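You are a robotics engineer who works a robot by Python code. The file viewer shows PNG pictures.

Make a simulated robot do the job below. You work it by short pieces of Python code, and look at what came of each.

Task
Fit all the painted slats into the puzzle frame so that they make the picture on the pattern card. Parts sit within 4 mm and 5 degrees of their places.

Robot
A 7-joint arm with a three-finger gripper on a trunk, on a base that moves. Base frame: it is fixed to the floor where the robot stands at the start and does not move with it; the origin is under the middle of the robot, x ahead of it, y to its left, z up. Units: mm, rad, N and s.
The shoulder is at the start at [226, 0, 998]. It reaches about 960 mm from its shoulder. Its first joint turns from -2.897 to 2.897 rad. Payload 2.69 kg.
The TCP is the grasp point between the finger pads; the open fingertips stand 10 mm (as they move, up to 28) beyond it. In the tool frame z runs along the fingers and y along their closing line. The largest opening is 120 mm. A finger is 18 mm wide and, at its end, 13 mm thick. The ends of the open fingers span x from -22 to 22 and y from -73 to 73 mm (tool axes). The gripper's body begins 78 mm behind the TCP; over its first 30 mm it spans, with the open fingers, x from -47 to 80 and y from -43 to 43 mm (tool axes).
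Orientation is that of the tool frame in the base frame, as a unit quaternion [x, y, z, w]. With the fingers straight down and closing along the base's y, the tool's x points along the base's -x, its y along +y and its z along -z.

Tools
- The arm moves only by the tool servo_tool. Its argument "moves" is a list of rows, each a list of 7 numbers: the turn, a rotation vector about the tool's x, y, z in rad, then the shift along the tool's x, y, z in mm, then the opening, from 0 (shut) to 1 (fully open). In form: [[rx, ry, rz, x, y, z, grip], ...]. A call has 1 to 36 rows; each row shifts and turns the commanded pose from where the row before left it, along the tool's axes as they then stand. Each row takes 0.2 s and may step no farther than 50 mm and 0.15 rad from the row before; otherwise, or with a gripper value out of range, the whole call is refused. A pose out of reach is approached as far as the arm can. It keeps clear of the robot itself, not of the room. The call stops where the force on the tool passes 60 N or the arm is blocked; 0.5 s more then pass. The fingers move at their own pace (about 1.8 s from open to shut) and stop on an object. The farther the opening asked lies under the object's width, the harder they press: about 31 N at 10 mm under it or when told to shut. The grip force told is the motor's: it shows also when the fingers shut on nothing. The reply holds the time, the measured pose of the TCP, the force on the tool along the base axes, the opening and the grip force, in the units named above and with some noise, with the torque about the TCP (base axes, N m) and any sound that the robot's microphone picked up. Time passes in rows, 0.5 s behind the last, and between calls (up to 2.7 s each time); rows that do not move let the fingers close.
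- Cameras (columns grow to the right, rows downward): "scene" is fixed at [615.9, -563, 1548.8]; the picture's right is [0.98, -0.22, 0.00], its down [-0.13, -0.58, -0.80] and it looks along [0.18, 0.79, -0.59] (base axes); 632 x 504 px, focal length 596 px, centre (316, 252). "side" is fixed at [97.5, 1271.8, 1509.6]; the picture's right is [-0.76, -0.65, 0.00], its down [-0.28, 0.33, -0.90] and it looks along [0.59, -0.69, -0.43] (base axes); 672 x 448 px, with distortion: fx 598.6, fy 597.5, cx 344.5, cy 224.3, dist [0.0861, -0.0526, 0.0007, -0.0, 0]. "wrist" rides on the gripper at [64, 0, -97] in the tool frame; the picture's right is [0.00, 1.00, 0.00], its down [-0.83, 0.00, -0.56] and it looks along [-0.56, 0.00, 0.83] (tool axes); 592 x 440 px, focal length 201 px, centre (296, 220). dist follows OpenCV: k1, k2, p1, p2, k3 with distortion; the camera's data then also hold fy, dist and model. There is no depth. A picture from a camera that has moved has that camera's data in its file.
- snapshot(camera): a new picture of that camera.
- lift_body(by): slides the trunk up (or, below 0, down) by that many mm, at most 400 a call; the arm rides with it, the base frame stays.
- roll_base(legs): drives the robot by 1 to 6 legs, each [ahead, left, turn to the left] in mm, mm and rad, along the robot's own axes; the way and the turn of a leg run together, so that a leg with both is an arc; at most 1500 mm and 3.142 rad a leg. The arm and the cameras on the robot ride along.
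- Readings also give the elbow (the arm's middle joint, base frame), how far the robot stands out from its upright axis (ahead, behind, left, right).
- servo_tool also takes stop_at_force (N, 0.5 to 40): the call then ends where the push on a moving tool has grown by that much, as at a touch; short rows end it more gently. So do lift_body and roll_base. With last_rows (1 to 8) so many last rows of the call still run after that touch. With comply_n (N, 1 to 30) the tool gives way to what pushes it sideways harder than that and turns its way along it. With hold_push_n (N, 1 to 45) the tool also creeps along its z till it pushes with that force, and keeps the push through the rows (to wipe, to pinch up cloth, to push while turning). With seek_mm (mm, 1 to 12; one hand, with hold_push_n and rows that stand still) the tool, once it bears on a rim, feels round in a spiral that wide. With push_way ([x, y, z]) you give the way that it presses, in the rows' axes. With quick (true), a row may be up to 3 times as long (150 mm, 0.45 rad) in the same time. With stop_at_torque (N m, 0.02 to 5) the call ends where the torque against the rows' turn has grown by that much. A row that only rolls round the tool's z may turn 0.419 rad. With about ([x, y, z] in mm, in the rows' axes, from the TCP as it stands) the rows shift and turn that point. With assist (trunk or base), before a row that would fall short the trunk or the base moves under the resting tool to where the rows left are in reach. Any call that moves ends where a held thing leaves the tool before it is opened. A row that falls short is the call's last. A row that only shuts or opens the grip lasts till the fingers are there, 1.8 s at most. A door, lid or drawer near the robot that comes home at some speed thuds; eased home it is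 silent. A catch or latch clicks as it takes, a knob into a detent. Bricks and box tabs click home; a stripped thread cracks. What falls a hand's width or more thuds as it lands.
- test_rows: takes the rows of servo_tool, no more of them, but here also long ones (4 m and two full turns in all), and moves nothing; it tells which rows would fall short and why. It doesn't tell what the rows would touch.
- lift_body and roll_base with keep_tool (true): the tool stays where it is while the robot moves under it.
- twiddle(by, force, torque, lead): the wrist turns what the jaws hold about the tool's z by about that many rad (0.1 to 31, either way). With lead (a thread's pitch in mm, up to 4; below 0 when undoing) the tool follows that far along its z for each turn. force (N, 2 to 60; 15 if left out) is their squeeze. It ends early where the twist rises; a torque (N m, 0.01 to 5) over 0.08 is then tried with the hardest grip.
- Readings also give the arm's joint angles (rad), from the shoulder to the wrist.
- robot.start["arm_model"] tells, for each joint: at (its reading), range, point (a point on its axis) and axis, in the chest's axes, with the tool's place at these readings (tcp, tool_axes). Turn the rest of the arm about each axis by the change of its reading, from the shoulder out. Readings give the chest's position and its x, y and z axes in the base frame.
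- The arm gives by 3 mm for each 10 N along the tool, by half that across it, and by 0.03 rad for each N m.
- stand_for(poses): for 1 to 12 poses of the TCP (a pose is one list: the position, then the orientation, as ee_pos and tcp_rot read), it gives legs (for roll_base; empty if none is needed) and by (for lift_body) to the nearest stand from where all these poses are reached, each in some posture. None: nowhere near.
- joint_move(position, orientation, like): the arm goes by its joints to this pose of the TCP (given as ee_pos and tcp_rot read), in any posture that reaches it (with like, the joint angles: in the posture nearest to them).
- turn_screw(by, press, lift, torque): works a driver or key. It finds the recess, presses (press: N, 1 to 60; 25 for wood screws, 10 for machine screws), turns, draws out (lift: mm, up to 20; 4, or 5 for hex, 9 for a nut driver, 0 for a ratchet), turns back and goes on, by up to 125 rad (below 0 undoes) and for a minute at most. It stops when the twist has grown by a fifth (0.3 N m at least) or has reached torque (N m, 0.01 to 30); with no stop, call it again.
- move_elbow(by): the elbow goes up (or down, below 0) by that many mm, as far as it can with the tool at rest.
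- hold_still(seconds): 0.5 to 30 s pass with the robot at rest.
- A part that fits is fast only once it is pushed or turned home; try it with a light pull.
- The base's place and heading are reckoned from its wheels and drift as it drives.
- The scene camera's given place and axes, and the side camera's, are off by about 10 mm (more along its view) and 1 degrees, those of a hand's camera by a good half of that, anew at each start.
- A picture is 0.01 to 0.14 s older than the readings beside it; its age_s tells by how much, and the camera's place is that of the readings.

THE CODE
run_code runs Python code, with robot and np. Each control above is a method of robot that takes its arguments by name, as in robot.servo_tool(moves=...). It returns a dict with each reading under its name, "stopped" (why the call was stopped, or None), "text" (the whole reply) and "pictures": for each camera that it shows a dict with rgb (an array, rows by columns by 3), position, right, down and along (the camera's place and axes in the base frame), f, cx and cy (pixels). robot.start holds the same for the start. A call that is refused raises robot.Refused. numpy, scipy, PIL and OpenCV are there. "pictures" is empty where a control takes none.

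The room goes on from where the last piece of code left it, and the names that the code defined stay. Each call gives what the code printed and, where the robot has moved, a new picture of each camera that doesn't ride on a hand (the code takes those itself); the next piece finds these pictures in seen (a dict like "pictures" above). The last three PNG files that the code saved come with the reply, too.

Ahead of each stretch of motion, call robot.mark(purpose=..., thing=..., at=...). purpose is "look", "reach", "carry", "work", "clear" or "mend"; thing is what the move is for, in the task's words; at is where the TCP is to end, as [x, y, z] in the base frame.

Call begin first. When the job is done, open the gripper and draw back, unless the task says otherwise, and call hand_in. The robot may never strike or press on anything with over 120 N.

Request:
begin()

```text
The code runs in /workdir/runs/start0.
clock: 0.0
ee_pos: [529.6, -221.7, 1090.7]
tcp_rot: [0.001, 1.0, 0.0, 0.0]
wrist_force: [-0.3, -0.2, 0.2]
torque: [-0.02, 0.01, 0.0]
opening: 120.1
grasp_force: 0.0
joint angles: [-0.408, 1.986, 0.967, 1.815, 0.969, 1.988, 1.471]
elbow: [533.2, 102.6, 1161.2]
trunk travel left (down, up): [-575.0, 38.0]
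robot x, y, heading: [-3.3, -0.5, 0.002]
stands out: [611.0, 306.0, 306.0, 306.0]
chest position: [126.1, 0.3, 997.8]
chest axes: [[1.0, 0.0, 0.0], [0.0, 1.0, 0.0], [0.0, 0.0, 1.0]]
at 0 s; pictures: scene, side
```

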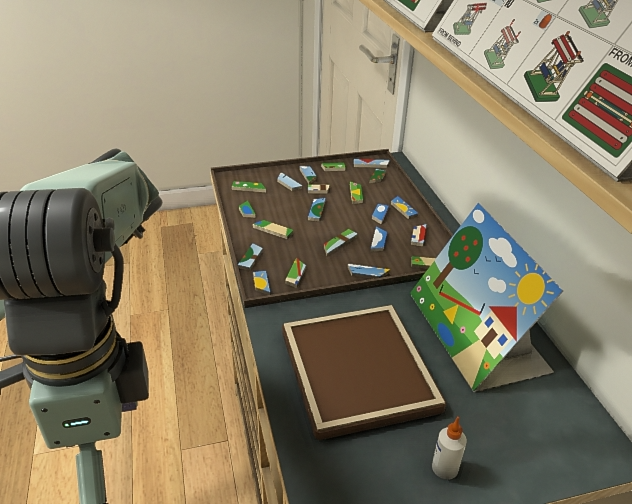

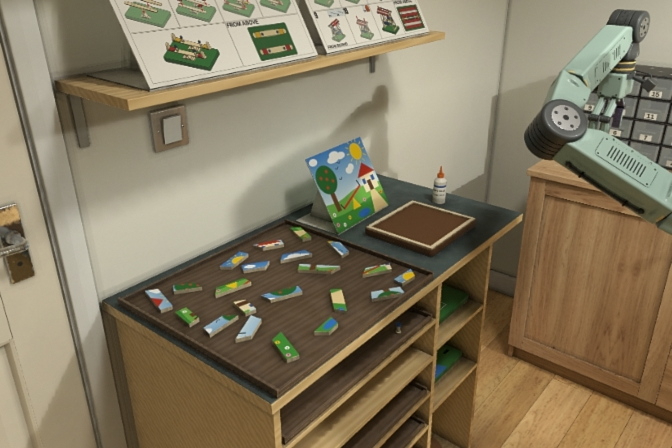

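```python
import numpy as np, cv2, json
from PIL import Image
print(robot.start.keys())
for k,v in robot.start.items():
    if k!='pictures': print(k, v)
for c,p in robot.start['pictures'].items():
    print(c,{k:(v if k!='rgb' else v.shape) for k,v in p.items()})
def save(name,img,s=1,crop=None):
    if crop is not None:
        x0,y0,x1,y1=crop; img=img[y0:y1,x0:x1]
    if s!=1: img=cv2.resize(img,None,fx=s,fy=s,interpolation=cv2.INTER_CUBIC)
    Image.fromarray(np.clip(img,0,255).astype(np.uint8)).save(name)
P0=robot.start['pictures']
save('a.png',P0['scene']['rgb'],4,(200,140,470,310))
save('b.png',P0['scene']['rgb'],5,(400,190,580,400))
w=robot.snapshot(camera='wrist')
print(w.keys()); print(w['text'])
save('c.png',w['pictures']['wrist']['rgb'],2)
```

```text
dict_keys(['stopped', 'text', 'clock', 'ee_pos', 'tcp_rot', 'wrist_force', 'torque', 'opening', 'grasp_force', 'joint angles', 'elbow', 'trunk travel left (down, up)', 'robot x, y, heading', 'stands out', 'chest position', 'chest axes', 'pictures', 'arm_model'])
stopped None
text clock: 0.0
ee_pos: [529.6, -221.7, 1090.7]
tcp_rot: [0.001, 1.0, 0.0, 0.0]
wrist_force: [-0.3, -0.2, 0.2]
torque: [-0.02, 0.01, 0.0]
opening: 120.1
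grasp_force: 0.0
joint angles: [-0.408, 1.986, 0.967, 1.815, 0.969, 1.988, 1.471]
elbow: [533.2, 102.6, 1161.2]
trunk travel left (down, up): [-575.0, 38.0]
robot x, y, heading: [-3.3, -0.5, 0.002]
stands out: [611.0, 306.0, 306.0, 306.0]
chest position: [126.1, 0.3, 997.8]
chest axes: [[1.0, 0.0, 0.0], [0.0, 1.0, 0.0], [0.0, 0.0, 1.0]]
clock 0.0
ee_pos [529.6, -221.7, 1090.7]
tcp_rot [0.001, 1.0, 0.0, 0.0]
wrist_force [-0.3, -0.2, 0.2]
torque [-0.02, 0.01, 0.0]
opening 120.1
grasp_force 0.0
joint angles [-0.408, 1.986, 0.967, 1.815, 0.969, 1.988, 1.471]
elbow [533.2, 102.6, 1161.2]
trunk travel left (down, up) [-575.0, 38.0]
robot x, y, heading [-3.3, -0.5, 0.002]
stands out [611.0, 306.0, 306.0, 306.0]
chest position [126.1, 0.3, 997.8]
chest axes [[1.0, 0.0, 0.0], [0.0, 1.0, 0.0], [0.0, 0.0, 1.0]]
arm_model {'at': [-0.40771, 1.98688, 0.96726, 1.81549, 0.96796, 1.98828, 1.47149], 'range': [[-2.86234, 2.86234], [-1.15192, 2.16421], [-2.56563, 2.56563], [0.03491, 2.56563], [-2.86234, 2.86234], [-2.00713, 2.00713], [-3.00197, 3.00197]], 'point': [[100.0, 0.0, 100.0], [100.0, 0.0, 0.0], [190.7, 39.2, 43.6], [406.4, 100.7, 163.8], [425.6, 1.1, 228.8], [403.3, -221.5, 328.1], [403.3, -221.6, 258.1]], 'axis': [[0.0, 0.0, -1.0], [0.3965, -0.918, 0.0], [0.8397, 0.3627, 0.4042], [0.5305, -0.3891, -0.7531], [-0.0911, -0.9094, 0.4057], [0.995, -0.0998, -0.0004], [-0.0004, -0.0003, -1.0]], 'slides': [False, False, False, False, False, False, False], 'tcp': [403.2, -221.6, 92.8], 'tool_axes': [[-1.0, 0.0008, 0.0004], [0.0008, 1.0, -0.0003], [-0.0004, -0.0003, -1.0]]}
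scene {'position': array([ 615.9, -563. , 1548.8]), 'right': array([ 0.9754, -0.2203,  0.    ]), 'down': array([-0.1307, -0.5788, -0.8049]), 'along': array([ 0.1773,  0.7851, -0.5934]), 'f': 595.5, 'cx': 316.0, 'cy': 252.0, 'age_s': 0.04, 'rgb': (504, 632, 3)}
wrist {'position': array([ 463.5, -221.3, 1188.6]), 'right': array([-3.7e-03,  1.0e+00, -3.0e-04]), 'down': array([0.8316, 0.0032, 0.5555]), 'along': array([ 0.5555,  0.0019, -0.8316]), 'f': 200.7, 'cx': 296.0, 'cy': 220.0, 'age_s': 0.023, 'rgb': (440, 592, 3)}
side {'position': array([  97.5, 1271.8, 1509.6]), 'right': array([-0.7608, -0.649 ,  0.    ]), 'down': array([-0.2795,  0.3276, -0.9025]), 'along': array([ 0.5858, -0.6866, -0.4306]), 'f': 598.6, 'cx': 344.5, 'cy': 224.3, 'fy': 597.5, 'dist': array([ 0.0861, -0.0526,  0.0007, -0.    ,  0.    ]), 'model': 'radial', 'age_s': 0.041, 'rgb': (448, 672, 3)}
dict_keys(['stopped', 'text', 'taken', 'pictures'])
taken
at 0 s; pictures: a.png, b.png, c.png
```

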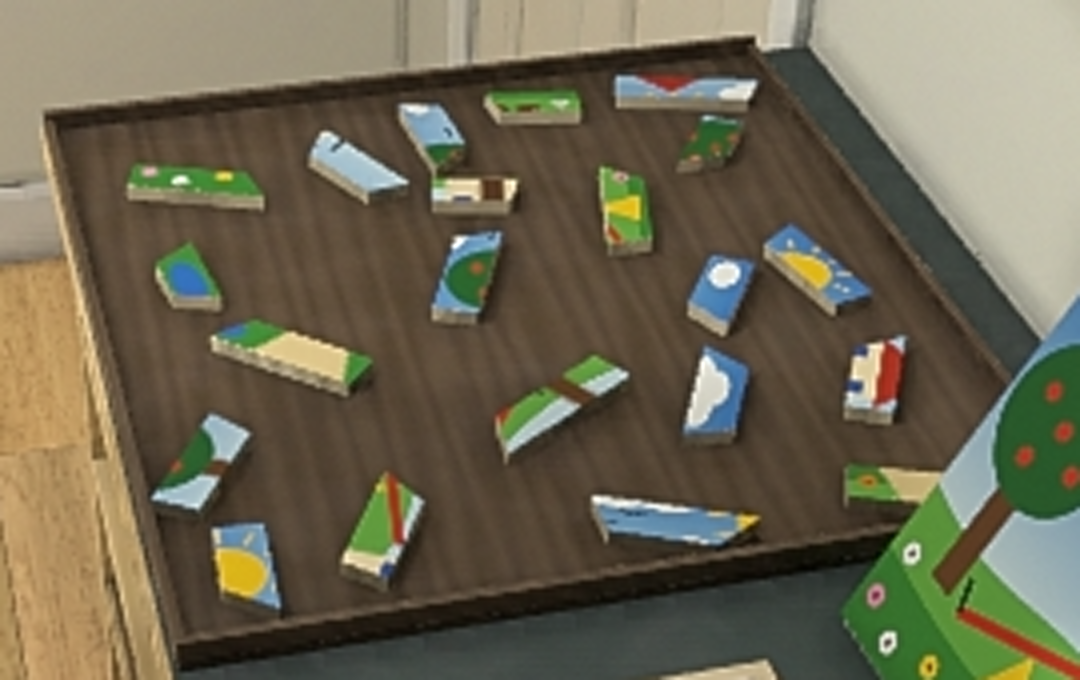

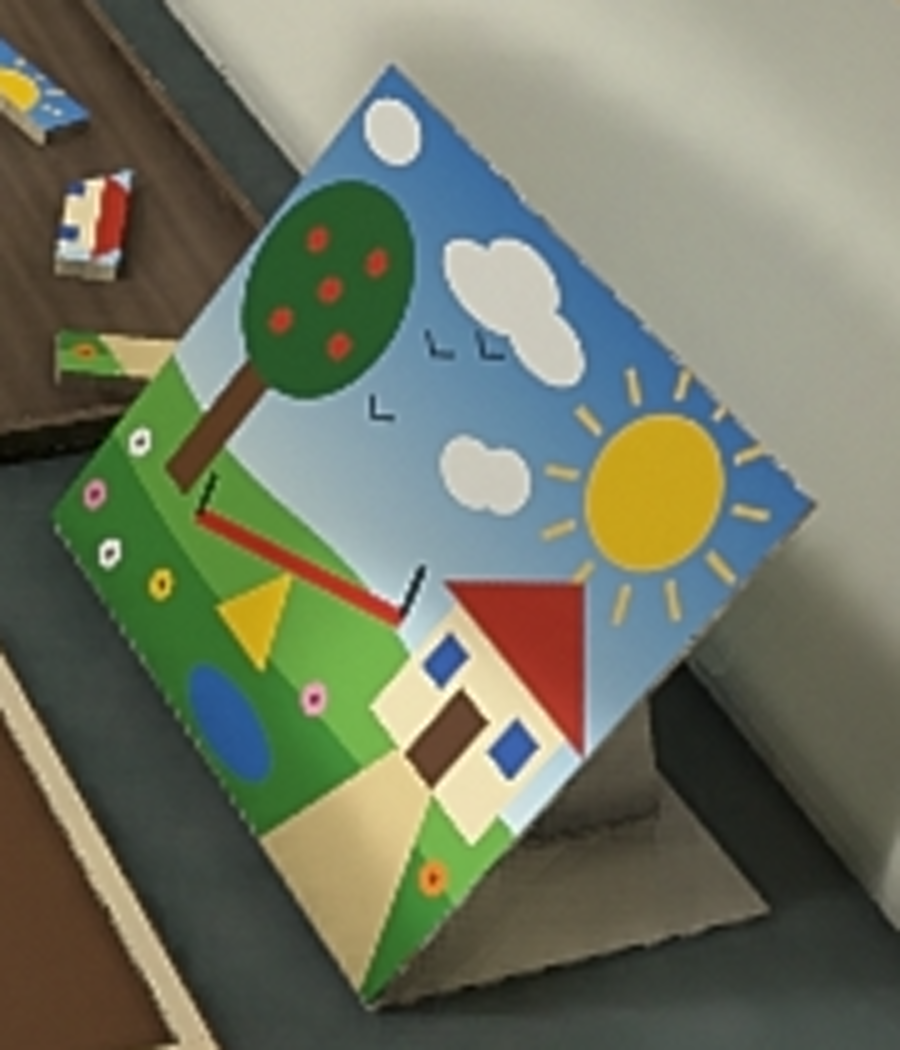

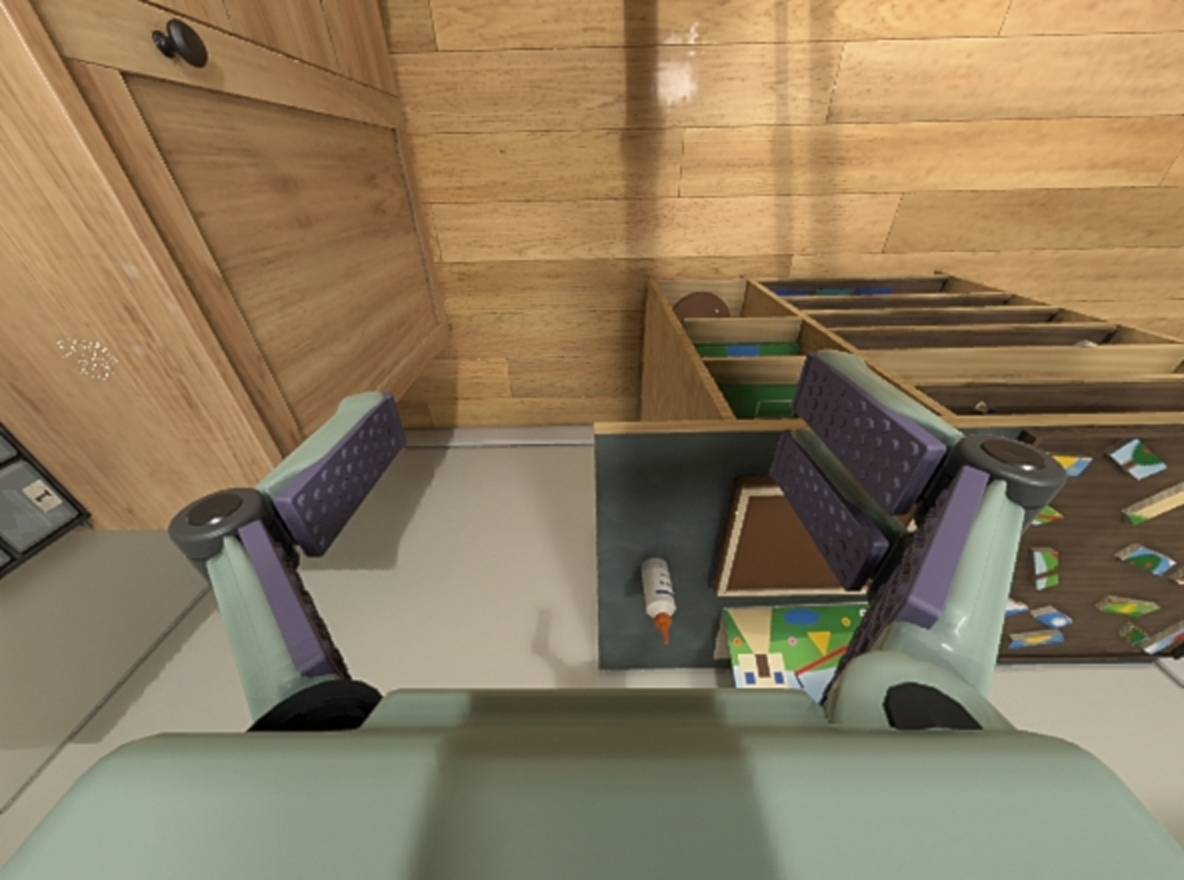

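```python
def snap(cam,n=1):
    ps=[robot.snapshot(camera=cam)['pictures'][cam] for _ in range(n)]
    p=dict(ps[-1]); p['rgb']=np.mean([q['rgb'].astype(np.float32) for q in ps],0)
    return p
import time
t=time.time()
S0=snap('scene',8); D0=snap('side',8); W0=snap('wrist',8)
print(time.time()-t)
a=robot.snapshot(camera='scene'); b=robot.snapshot(camera='scene')
print(a['text'])
print(np.abs(a['pictures']['scene']['rgb'].astype(float)-b['pictures']['scene']['rgb']).mean())
save('a.png',D0['rgb'],4,(100,200,440,410))
save('b.png',D0['rgb'],5,(280,125,530,275))
save('c.png',S0['rgb'],5,(270,290,480,490))
```

```text
12.36890196800232
taken
0.796957671957672
at 0 s; pictures: a.png, b.png, c.png
```

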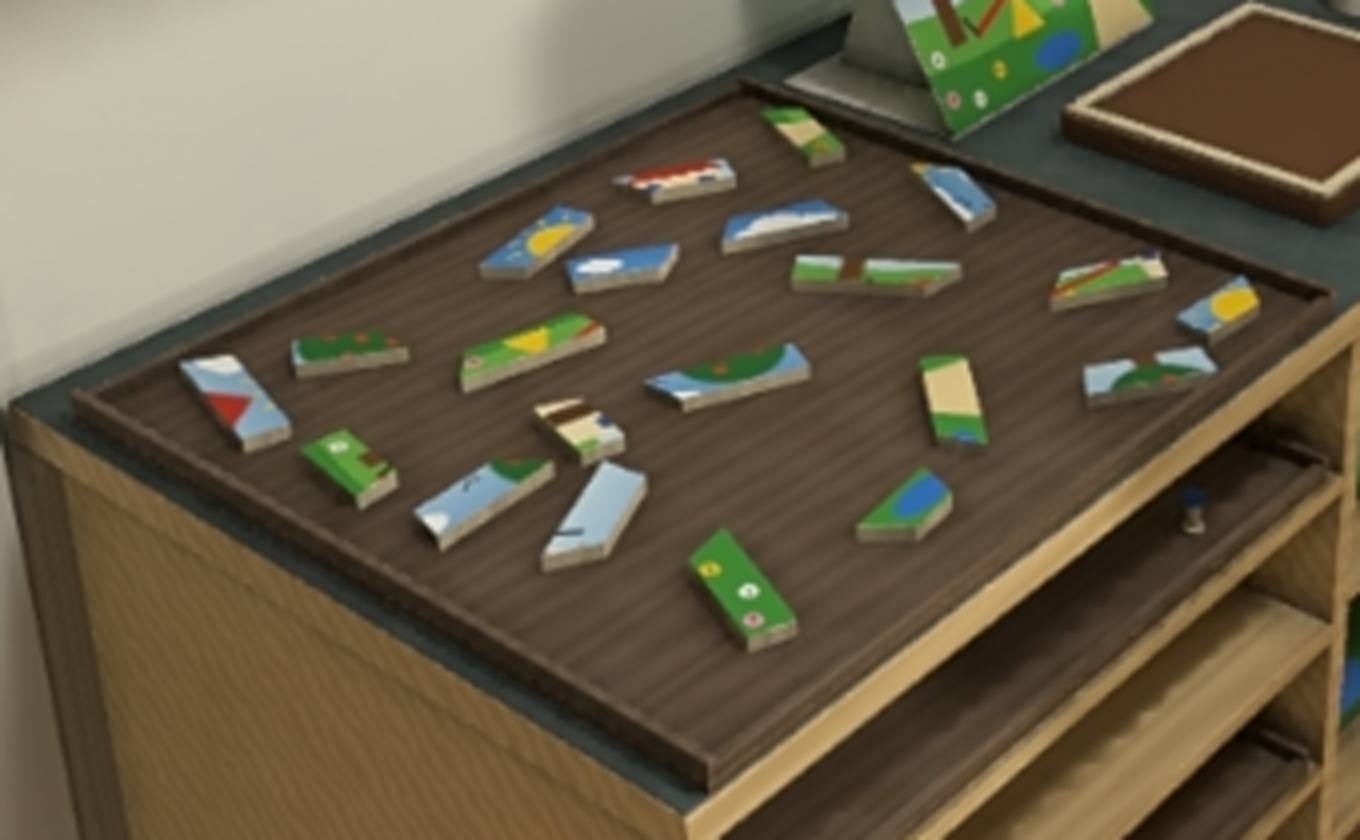

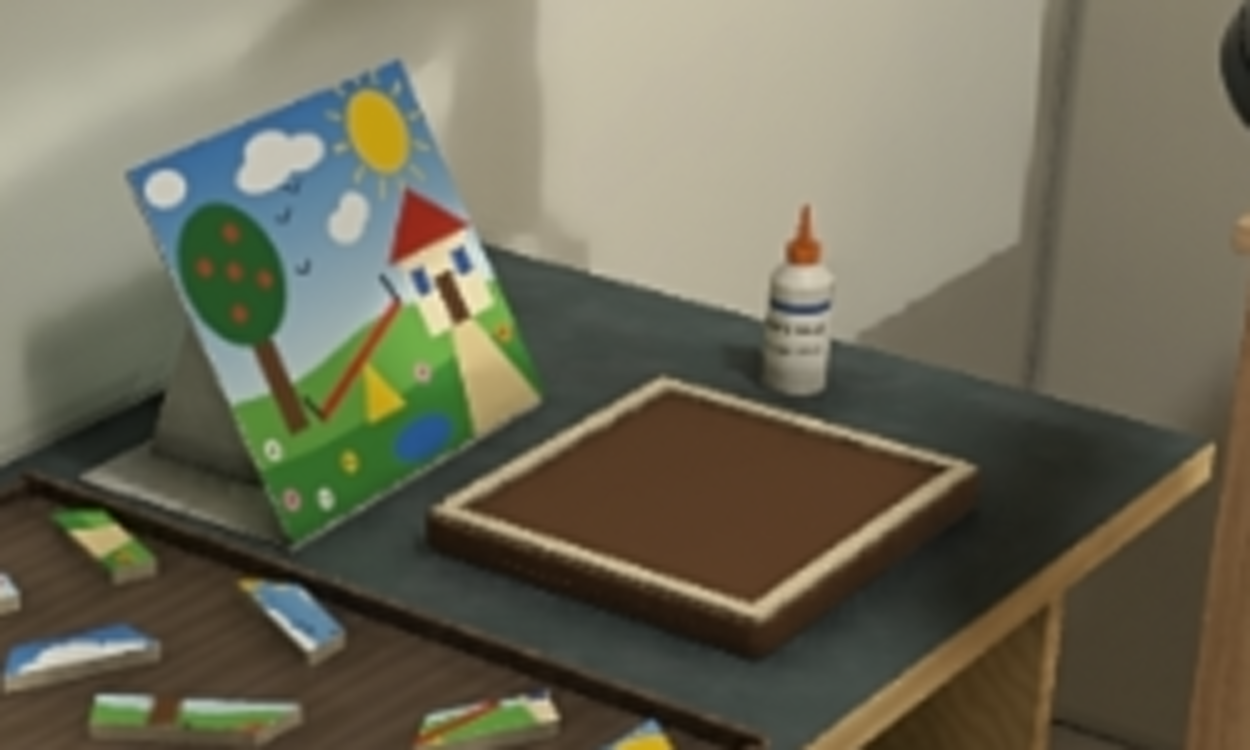

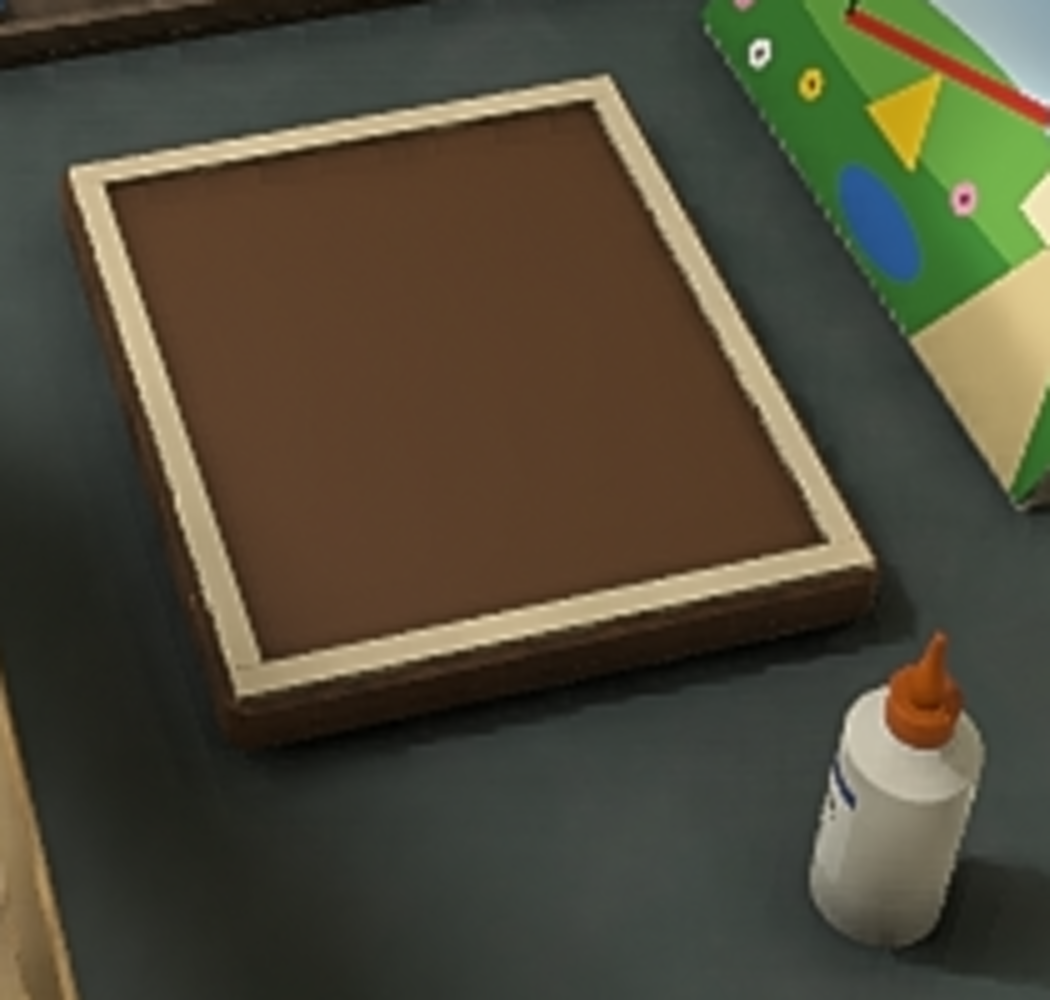

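```python
from scipy.spatial.transform import Rotation as Rot
from scipy.optimize import least_squares
def camR(p): return np.array([p['right'],p['down'],p['along']],float)
def proj(p,X):
    X=np.asarray(X,float); c=(X-p['position'])@camR(p).T
    x=c[...,0]/c[...,2]; y=c[...,1]/c[...,2]
    if 'dist' in p:
        k1,k2,p1,p2,k3=p['dist']; r2=x*x+y*y; g=1+k1*r2+k2*r2**2+k3*r2**3
        x,y=x*g+2*p1*x*y+p2*(r2+2*x*x), y*g+p1*(r2+2*y*y)+2*p2*x*y
    return np.stack([p['cx']+p['f']*x,p['cy']+p.get('fy',p['f'])*y],-1)
def ray(p,uv):
    uv=np.asarray(uv,float)
    x=(uv[...,0]-p['cx'])/p['f']; y=(uv[...,1]-p['cy'])/p.get('fy',p['f'])
    if 'dist' in p:
        k1,k2,p1,p2,k3=p['dist']; x0,y0=x.copy(),y.copy()
        for _ in range(10):
            r2=x*x+y*y; g=1+k1*r2+k2*r2**2+k3*r2**3
            x,y=(x0-2*p1*x*y-p2*(r2+2*x*x))/g,(y0-p1*(r2+2*y*y)-2*p2*x*y)/g
    d=np.stack([x,y,np.ones_like(x)],-1)@camR(p)
    return d/np.linalg.norm(d,axis=-1,keepdims=True)
def onz(p,uv,z):
    d=ray(p,uv); t=(z-p['position'][2])/d[...,2]
    return p['position']+d*t[...,None]
def tri(obs):
    A=np.zeros((3,3));b=np.zeros(3)
    for p,uv in obs:
        d=ray(p,uv); M=np.eye(3)-np.outer(d,d); A+=M; b+=M@p['position']
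    X=np.linalg.solve(A,b)
    return X,[np.round(proj(p,X)-uv,1) for p,uv in obs]
def cp(x0,y0,s,pt): return np.array([x0+pt[0]/s,y0+pt[1]/s])
pts={}
for n,a,b in [('fA',(68,168),(757,618)),('fB',(607,75),(432,510)),('fC',(875,562),(665,376)),('fD',(237,697),(977,467)),('glue',(939,633),(806,205))]:
    pts[n]=(cp(270,290,5,a),cp(280,125,5,b))
for n,a,b in [('cTL',(392,63),(125,174)),('cTR',(817,503),(402,59)),('cBR',(368,1003),(543,398)),('cBL',(53,517),(295,543))]:
    pts[n]=(cp(400,190,5,a),cp(280,125,5,b))
for n,a,b in [('tNL',(45,112),(710,762)),('tFL',(755,38),(75,392)),('tNR',(178,645),(1333,293)),('fl_w',(181,180),(748,591)),('fl_y',(225,176),(710,568)),('fl_p',(150,172),(753,621)),('moon',(724,274),(598,266))]:
    pts[n]=(cp(200,140,4,a),cp(100,200,4,b))
for n,(a,b) in pts.items():
    X,r=tri([(S0,a),(D0,b)]); print(n,np.round(X,1),r)
```

```text
fA [739.2 187.6 846. ] [array([ 6.3, -4.9]), array([5. , 3.1])]
fB [933.4 194.2 844. ] [array([ 4.2, -4.3]), array([3.1, 2.8])]
fC [944.1 -30.3 841.4] [array([ 5.7, -5.5]), array([3.3, 2.7])]
fD [748.6 -36.7 842.7] [array([ 8., -6.]), array([4.9, 2.6])]
glue [ 914.  -117.8  925.5] [array([ 6.8, -6.5]), array([3.4, 2.7])]
cTL [1095.9  248.3 1002.5] [array([ 2.3, -3.3]), array([1.6, 2.3])]
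cTR [1114.8    2.9  999.9] [array([ 3.7, -4.5]), array([1.7, 2.4])]
cBR [1007.2   -1.5  819.2] [array([ 5.3, -5.3]), array([3.1, 2.7])]
cBL [987.5 238.5 824.5] [array([ 3.8, -4.1]), array([2.9, 2.9])]
tNL [659.4 765.6 851.2] [array([ 3. , -2.7]), array([4.8, 4. ])]
tFL [1116.4  775.3  844. ] [array([ 1.2, -1.7]), array([1.6, 2.1])]
tNR [681.2 269.1 837.9] [array([ 6. , -4.3]), array([5.3, 3.1])]
fl_w [731.3 674.3 846. ] [array([ 3.1, -3. ]), array([4.3, 3.7])]
fl_y [756.9 673.5 845.8] [array([ 2.9, -2.9]), array([4. , 3.6])]
fl_p [714.5 687.6 846. ] [array([ 3.1, -2.9]), array([4.4, 3.7])]
moon [1015.   515.5  838.6] [array([ 2.5, -3.1]), array([2.6, 2.9])]
at 0 s; pictures: none, as the robot has not moved
```

```python
def adj(p,v):
    q=dict(p); R=Rot.from_rotvec(v[3:6]).as_matrix()
    q['position']=p['position']+v[:3]
    for k in('right','down','along'): q[k]=R@p[k]
    return q
names=list(pts)
wobs={'fC':(718/2,595/2),'fD':(741/2,486/2),'glue':(667/2,643/2),'cBR':(724/2,609/2)}
X0=np.array([tri([(S0,pts[n][0]),(D0,pts[n][1])])[0] for n in names])
def res(v):
    s=adj(S0,v[:6]); d=adj(D0,v[6:12]); w=adj(W0,v[12:18]); X=v[18:].reshape(-1,3); r=[]
    for i,n in enumerate(names):
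        r+=list((proj(s,X[i])-pts[n][0])/0.4)+list((proj(d,X[i])-pts[n][1])/0.4)
        if n in wobs: r+=list((proj(w,X[i])-wobs[n])/0.7)
    r+=list(v[:3]/10)+list(v[3:6]/0.012)+list(v[6:9]/10)+list(v[9:12]/0.012)+list(v[12:15]/4)+list(v[15:18]/0.007)
    z={n:X[i][2] for i,n in enumerate(names)}
    for g in (['fA','fB','fC','fD'],['tNL','tFL','tNR'],['fl_w','fl_y','fl_p','moon'],['cTL','cTR'],['cBL','cBR']):
        m=np.mean([z[n] for n in g]); r+=[(z[n]-m)/0.3 for n in g]
    return np.array(r)
o=least_squares(res,np.r_[np.zeros(18),X0.ravel()],x_scale='jac')
print(o.cost,np.round(o.x[:18],3))
S1=adj(S0,o.x[:6]); D1=adj(D0,o.x[6:12])
PX={n:o.x[18:].reshape(-1,3)[i] for i,n in enumerate(names)}
for n in names: print(n,np.round(PX[n],1))
def rect(p,O,ex,ey,w,h,s,img=None):
    u,v=np.meshgrid((np.arange(int(w*s))+.5)/s,(np.arange(int(h*s))+.5)/s)
    X=np.asarray(O,float)+u[...,None]*np.asarray(ex,float)+v[...,None]*np.asarray(ey,float)
    uv=(proj(p,X)-0.5).astype(np.float32)
    return cv2.remap((p['rgb'] if img is None else img).astype(np.float32),uv[...,0],uv[...,1],cv2.INTER_CUBIC)
def top(p,x0,x1,y0,y1,z,s): # up=+x, left=+y
    return rect(p,[x1,y1,z],[0,-1,0],[-1,0,0],y1-y0,x1-x0,s)
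zt=PX['moon'][2]
save('a.png',top(S1,650,1150,250,800,zt,2.2))
save('b.png',top(D1,650,1150,250,800,zt,2.2))
def hom(p,quad,w,h):
    H=cv2.getPerspectiveTransform(np.float32([[0,0],[w,0],[w,h],[0,h]])-0.5,np.float32(quad)-0.5)
    return cv2.warpPerspective(p['rgb'],H,(w,h),flags=cv2.INTER_CUBIC|cv2.WARP_INVERSE_MAP)
card=hom(S0,[pts[n][0] for n in('cTL','cTR','cBR','cBL')],1020,875)
save('c.png',card)
```

```text
8.736551654846977 [ 4.553e+00  6.271e+00 -9.580e-01 -1.500e-02 -1.800e-02 -9.000e-03
 -9.595e+00 -2.104e+00  3.676e+00 -1.000e-03 -0.000e+00 -4.000e-03
  8.070e-01 -6.670e-01 -4.350e-01  0.000e+00  2.000e-03 -4.000e-03]
fA [749.3 165.3 844. ]
fB [943.4 171.7 844. ]
fC [950.8 -49.1 844.1]
fD [755.5 -55.  844. ]
glue [ 917.6 -135.7  930.7]
cTL [1103.7  225.1 1004.6]
cTR [1118.5  -16.6 1004.8]
cBR [1014.   -21.7  823. ]
cBL [998.6 216.1 823.2]
tNL [679.5 742.9 834. ]
tFL [1138.   755.3  833.9]
tNR [692.8 246.2 833.9]
fl_w [750.1 650.8 832.8]
fl_y [775.9 650.  832.8]
fl_p [733.3 664.3 832.7]
moon [1031.2  492.3  832.7]
at 0 s; pictures: a.png, b.png, c.png
```

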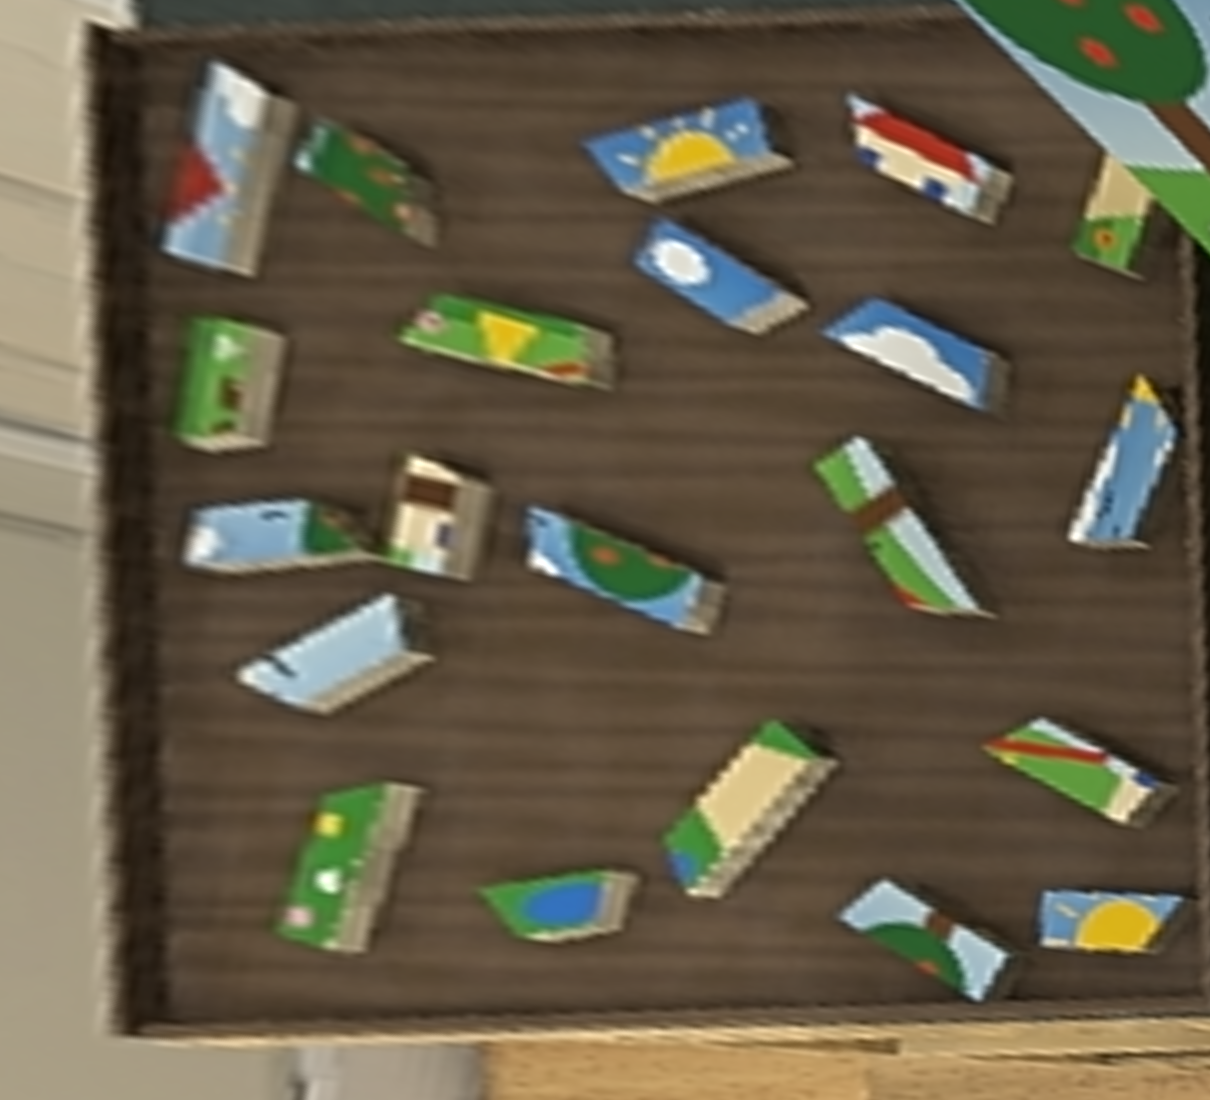

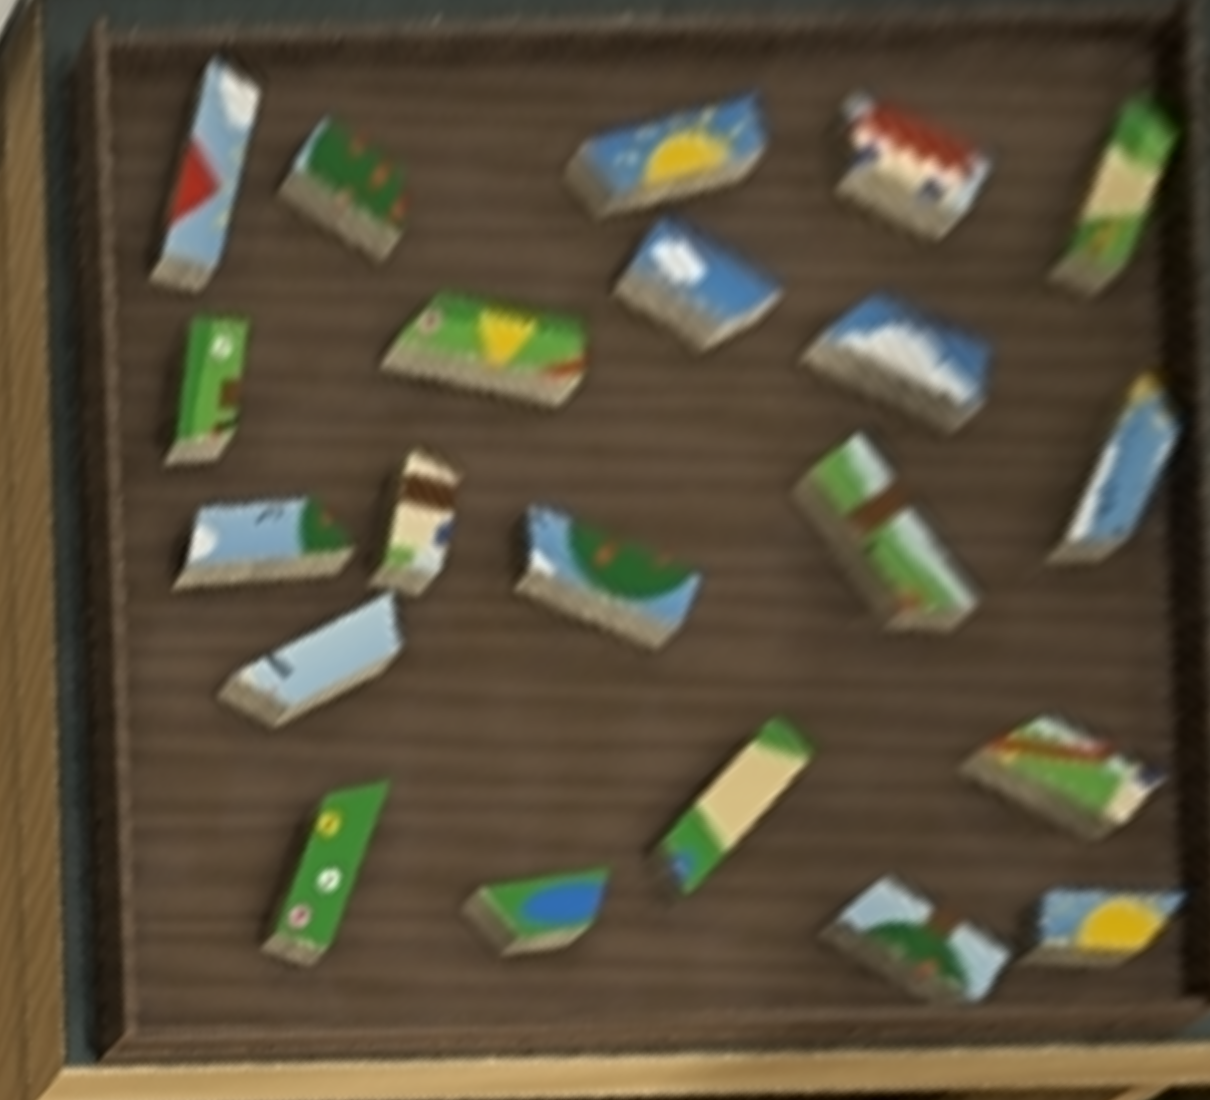

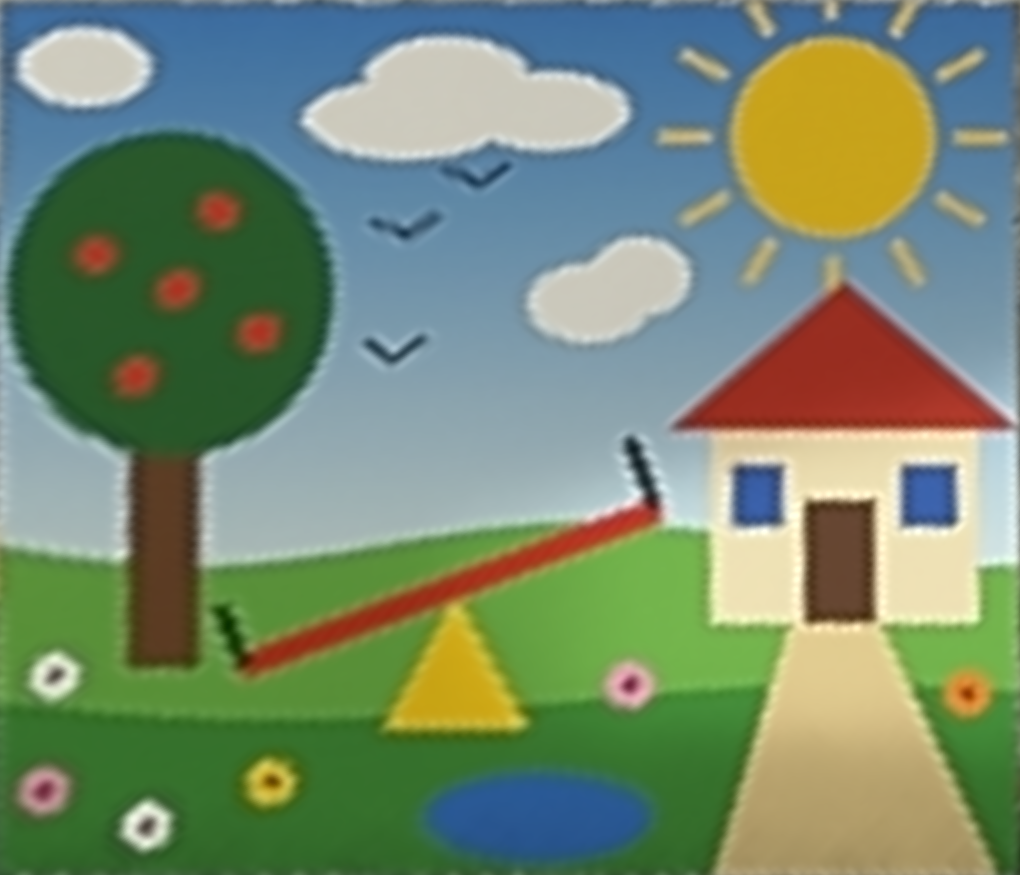

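```python
save('a.png',D0['rgb'],3,(30,0,470,170))
save('b.png',S0['rgb'],3,(330,0,632,260))
def Rtool(phi):
    # fingers down; tool x points along heading phi in the base
    x=np.array([np.cos(phi),np.sin(phi),0]); z=np.array([0,0,-1.]); return np.c_[x,np.cross(z,x),z]
def quat(R): return Rot.from_matrix(R).as_quat().tolist()
poses=[[1075,704,860]+quat(Rtool(np.pi)),[930,-20,870]+quat(Rtool(np.pi/2)),[725,380,860]+quat(Rtool(np.pi/2)),[732,296,860]+quat(Rtool(np.pi/2)),[780,-20,870]+quat(Rtool(np.pi/2)),[1066,289,860]+quat(Rtool(np.pi)),[757,651,860]+quat(Rtool(np.pi)),[1075,704,950]+quat(Rtool(np.pi))]
r=robot.stand_for(poses=poses); print(r)
print(robot.test_rows(moves=[[0,0,0,-300,300,100,1]]))
```

```text
{'stopped': None, 'text': 'legs: [[375.0, 375.0, 0.0], [0.0, 0.0, 0.524]]\nby: -100.0', 'legs': [[375.0, 375.0, 0.0], [0.0, 0.0, 0.524]], 'by': -100.0, 'pictures': {}}
{'stopped': None, 'text': 'every row is in reach', 'every row is in reach': '', 'pictures': {}}
at 0 s; pictures: scene, side, a.png, b.png
```

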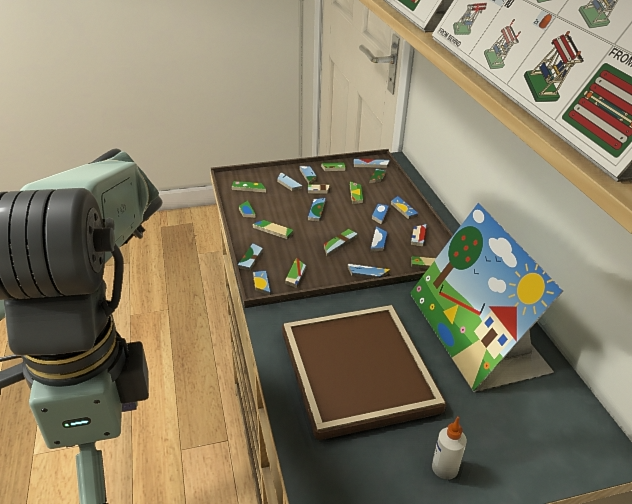

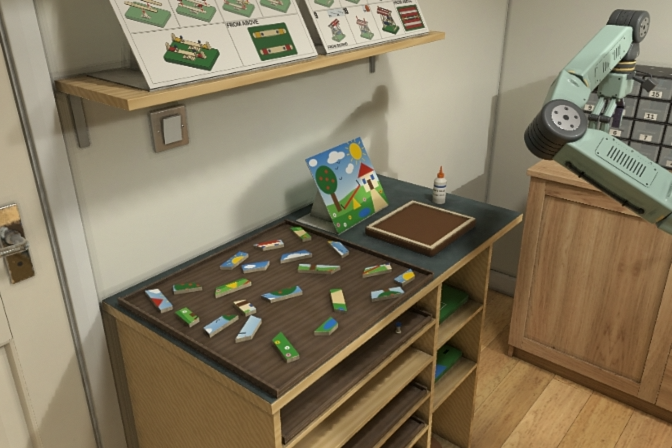

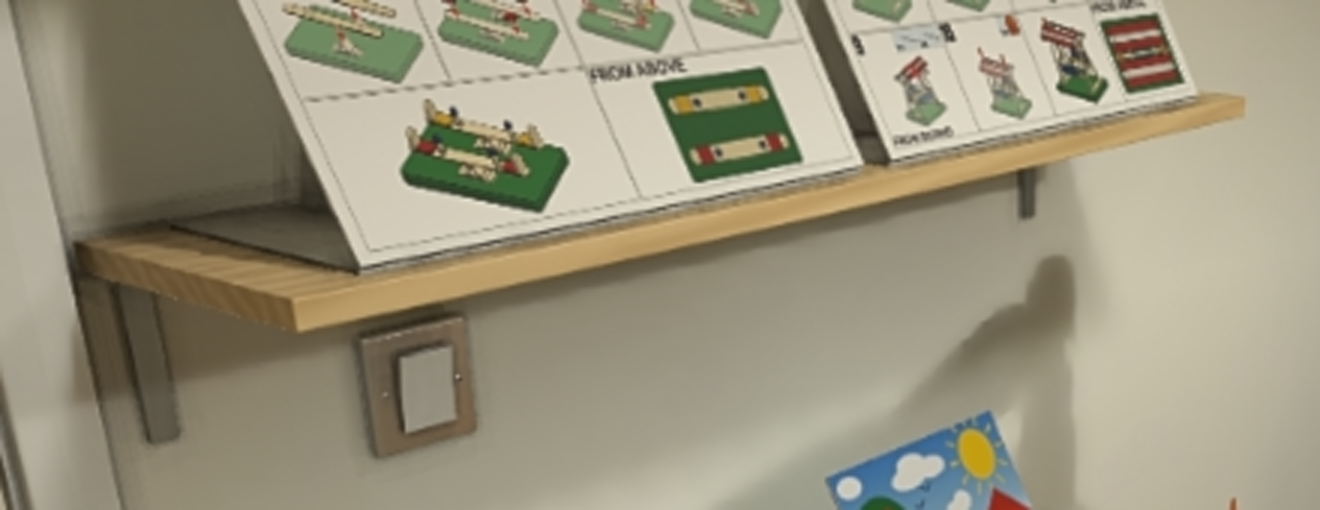

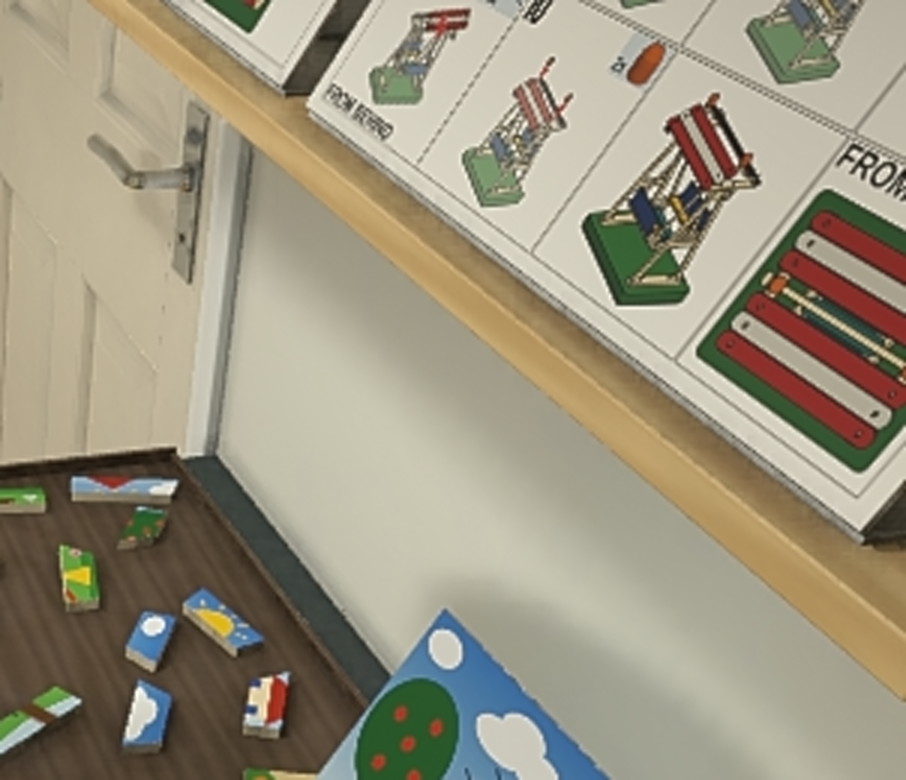

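```python
for n,a,b in [('c2BL',(308,110),(890,163)),('c2BR',(863,541),(1196,97)),('c1BR',(287,93),(863,168))]:
    print(n,tri([(S1,cp(330,0,3,a)),(D1,cp(30,0,3,b))]))
def onx(p,uv,x):
    d=ray(p,uv); return p['position']+d*(x-p['position'][0])/d[0]
for n,uv in [('tableFL',cp(100,200,4,(8,405))),('tableNL',cp(100,200,4,(688,820))),('tableNR',cp(280,125,5,(1213,443)))]:
    print(n,onz(D1,uv,820))
print('wall',onz(S1,cp(330,0,3,(218,455)),820),onz(S1,cp(330,0,3,(392,670)),820))
print('switch',[onx(D1,cp(30,0,3,q),1180).round() for q in[(362,335),(465,312),(476,432),(378,458)]])
print('shelf back',[onx(D1,cp(30,0,3,q),1180).round() for q in[(77,243),(80,272),(150,443),(1020,218)]])
AM=robot.start['arm_model']
AP=np.array(AM['point']);AA=np.array(AM['axis']);AA/=np.linalg.norm(AA,axis=1)[:,None];AQ=np.array(AM['at']);AR=np.array(AM['range'])
def fk(q):
    R=np.eye(3);t=np.zeros(3);P=[]
    for i in range(7):
        P.append(R@AP[i]+t)
        Ri=Rot.from_rotvec(AA[i]*(q[i]-AQ[i])).as_matrix()
        t=R@(AP[i]-Ri@AP[i])+t; R=R@Ri
    return R@np.array(AM['tcp'])+t, R@np.array(AM['tool_axes']).T, np.array(P)
p,R,P=fk(AQ); print(p,P)
print(np.linalg.norm(P[3]-P[1]),np.linalg.norm(P[5]-P[3]))
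```

```text
c2BL (array([ 993.07325602,  260.54060835, 1281.44269043]), [array([ 0.3, -0.7]), array([0.1, 0.5])])
c2BR (array([1002.33978876, -160.74658358, 1281.31104354]), [array([ 1.3, -1.9]), array([0.3, 0.7])])
c1BR (array([ 993.61871897,  289.0193809 , 1281.3208435 ]), [array([ 0.4, -0.9]), array([0.2, 0.6])])
tableFL [1174.29858674  773.96365885  820.        ]
tableNL [673.64881146 761.63180157 820.        ]
tableNR [ 696.1161367  -215.10849367  820.        ]
wall [1180.73246267  762.33986631  820.        ] [1190.88201922  418.35193153  820.        ]
switch [array([1180.,  595., 1189.]), array([1180.,  511., 1189.]), array([1180.,  514., 1100.]), array([1180.,  597., 1101.])]
shelf back [array([1180.,  772., 1278.]), array([1180.,  774., 1262.]), array([1180.,  753., 1151.]), array([1180., -136., 1159.])]
[ 403.2 -221.6   92.8] [[ 100.     0.   100. ]
 [ 100.     0.     0. ]
 [ 190.7   39.2   43.6]
 [ 406.4  100.7  163.8]
 [ 425.6    1.1  228.8]
 [ 403.3 -221.5  328.1]
 [ 403.3 -221.6  258.1]]
361.7345573759853 361.6862452457931
at 0 s; pictures: none, as the robot has not moved
```

```python
def ik(p,R,q0,chest,w=0.05):
    mid=AR.mean(1); half=(AR[:,1]-AR[:,0])/2
    def f(q):
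        a,B,_=fk(q)
        return np.r_[(a+chest-p),200*Rot.from_matrix(B@R.T).as_rotvec(),w*((q-mid)/half)**3*10]
    o=least_squares(f,np.clip(q0,AR[:,0]+1e-3,AR[:,1]-1e-3),bounds=(AR[:,0],AR[:,1]),max_nfev=60)
    return o.x,np.linalg.norm(o.fun[:6])
T=[(1075,704,857,np.pi),(930,-20,880,np.pi/2),(780,-20,880,np.pi/2),(780,130,880,np.pi/2),(725,380,857,np.pi/2),(725,380,920,np.pi/2),(732,296,857,np.pi/2),(739,550,857,np.pi/2),(1066,289,857,np.pi),(757,651,857,np.pi)]
for b in [(250,420),(280,400)]:
    ch=np.array([126+b[0],b[1],998.]); print(b)
    for t in T:
        q,e=ik(np.array(t[:3]),Rtool(t[3]),AQ,ch); print(t[:3],np.round(q,2),round(e,2),np.round(fk(q)[2][3]+ch))
```

```text
(250, 420)
(1075, 704, 857) [-0.97  1.67  1.45  1.06  1.57  1.7   3.  ] 12.25 [ 708.  695. 1036.]
(930, -20, 880) [0.11 1.71 1.44 1.4  1.57 1.67 3.  ] 53.53 [ 826.  348. 1052.]
(780, -20, 880) [0.14 1.75 1.44 1.62 1.39 1.69 2.93] 0.0 [ 821.  336. 1066.]
(780, 130, 880) [-0.28  1.73  1.35  2.04  1.32  1.69  2.92] 0.0 [ 826.  485. 1063.]
(725, 380, 857) [-0.94  1.39  1.12  2.57  1.27  2.01  3.  ] 19.49 [711. 690. 947.]
(725, 380, 920) [-0.93  1.5   0.94  2.51  1.09  2.01  3.  ] 15.03 [714. 692. 993.]
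(732, 296, 857) [-0.8   1.66  1.26  2.48  1.27  1.68  3.  ] 0.0 [ 748.  654. 1042.]
(739, 550, 857) [-1.29  1.56  1.21  2.57  1.31  2.01  3.  ] 118.12 [ 609.  757. 1005.]
(1066, 289, 857) [-0.45  1.74  1.54  1.32  1.41  1.64  2.26] 0.0 [ 810.  543. 1061.]
(757, 651, 857) [-1.83  1.71  1.36  2.24  1.33  1.65  2.7 ] 0.0 [ 418.  772. 1056.]
(280, 400)
(1075, 704, 857) [-1.06  1.66  1.43  1.16  1.57  1.72  3.  ] 11.09 [ 711.  696. 1033.]
(930, -20, 880) [0.07 1.66 1.37 1.49 1.57 1.75 3.  ] 38.47 [ 861.  341. 1037.]
(780, -20, 880) [0.1  1.75 1.42 1.75 1.37 1.68 2.84] 0.0 [ 854.  331. 1067.]
(780, 130, 880) [-0.33  1.73  1.32  2.16  1.3   1.69  2.84] 0.0 [ 852.  481. 1064.]
(725, 380, 857) [-0.99  1.41  1.11  2.57  1.17  2.01  3.  ] 32.13 [728. 682. 955.]
(725, 380, 920) [-1.    1.5   0.88  2.57  0.99  2.01  3.  ] 13.82 [722. 690. 994.]
(732, 296, 857) [-0.82  1.55  1.19  2.57  1.24  1.8   2.93] 4.1 [ 775.  641. 1002.]
(739, 550, 857) [-1.34  1.58  1.21  2.57  1.24  2.01  3.  ] 128.43 [ 619.  743. 1013.]
(1066, 289, 857) [-0.56  1.75  1.52  1.48  1.4   1.63  2.21] 0.0 [ 825.  557. 1063.]
(757, 651, 857) [-1.94  1.7   1.34  2.27  1.32  1.66  2.78] 0.0 [ 410.  744. 1053.]
at 0 s; pictures: none, as the robot has not moved
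```

```python
rough={'R2':(1075,704,168),'L2':(1073,639,-125),'R0':(1082,491,-75),'R3':(1080,382,-120),'R5':(1066,289,158),'L0':(1025,482,-123),'M0':(991,386,-118),'M5':(998,573,80),'L5':(977,704,175),'M2':(909,680,93),'R4':(918,608,-12),'L1':(893,523,68),'L4':(909,393,-145),'M1':(941,289,-22),'M3':(855,652,120),'L6':(757,651,-22),'M6':(739,550,-83),'R6':(784,465,-42),'M4':(800,311,-120),'L3':(725,380,55),'R1':(732,296,90)}
Wp=[(x,y,z+235) for x,y,_ in rough.values() for z in(857,910)]+[(x,y,z+235) for x in(778,925) for y in(-15,130) for z in(868,910)]
Wp=np.array(Wp,float)
for sz in(998,950,900,860):
    best=max(((min(d.min()-296,723-d.max()),sx,sy,d.min(),d.max()) for sx in range(400,570,5) for sy in range(300,500,5) for d in[np.linalg.norm(Wp-[sx,sy,sz],axis=1)]))
    print(sz,np.round(best))
```

```text
998 [ 20. 435. 465. 316. 702.]
950 [ 24. 450. 460. 320. 699.]
900 [ 28. 475. 455. 324. 695.]
860 [ 32. 500. 450. 331. 691.]
at 0 s; pictures: none, as the robot has not moved
```

```python
LOG=[]  # wrist views
def wview(tag,n=2):
    p=snap('wrist',n); p['tag']=tag; LOG.append(p); return p
robot.mark(purpose='reach',thing='painted slats',at=[769,233,1021])
r=robot.roll_base(legs=[[239,455,0]]); print(r['text'])
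W1=wview('afterroll',3); r1=r
r=robot.lift_body(by=-70); print(r['text'])
W2=wview('afterlift',3); r2=r
save('a.png',W1['rgb'],2); save('b.png',W2['rgb'],2)
print({k:v for k,v in W2.items() if k!='rgb'})
```

```text
clock: 4.1
ee_pos: [773.0, 227.6, 1090.5]
tcp_rot: [0.002, 1.0, 0.0, 0.0]
wrist_force: [-0.2, -0.2, 0.7]
torque: [0.02, 0.02, 0.02]
opening: 120.1
grasp_force: 0.1
joint angles: [-0.408, 1.986, 0.967, 1.815, 0.969, 1.988, 1.471]
elbow: [779.1, 548.6, 1161.6]
trunk travel left (down, up): [-575.0, 38.0]
robot x, y, heading: [245.7, 448.5, -0.003]
stands out: [611.0, 306.0, 306.0, 306.0]
chest position: [371.5, 449.2, 998.2]
chest axes: [[1.0, -0.0018, 0.0001], [0.0018, 1.0, 0.0004], [-0.0001, -0.0004, 1.0]]
clock: 5.5
ee_pos: [774.2, 227.4, 1021.8]
tcp_rot: [0.002, 1.0, 0.0, 0.0]
wrist_force: [0.3, 0.5, 0.0]
torque: [-0.03, 0.01, 0.01]
opening: 120.1
grasp_force: 0.0
joint angles: [-0.407, 1.988, 0.967, 1.813, 0.967, 1.99, 1.471]
elbow: [777.4, 548.9, 1090.6]
trunk travel left (down, up): [-505.0, 108.0]
robot x, y, heading: [245.9, 448.8, -0.003]
stands out: [611.0, 306.0, 306.0, 306.0]
chest position: [371.2, 449.9, 928.2]
chest axes: [[1.0, -0.0017, 0.0001], [0.0017, 1.0, 0.0], [-0.0001, 0.0, 1.0]]
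{'position': array([ 709. ,  228. , 1117.8]), 'right': array([-0.0025,  1.    , -0.0014]), 'down': array([0.8315, 0.0029, 0.5556]), 'along': array([ 5.556e-01,  2.000e-04, -8.315e-01]), 'f': 200.7, 'cx': 296.0, 'cy': 220.0, 'age_s': 0.035, 'tag': 'afterlift'}
at 5 s; pictures: scene, side, a.png, b.png
```

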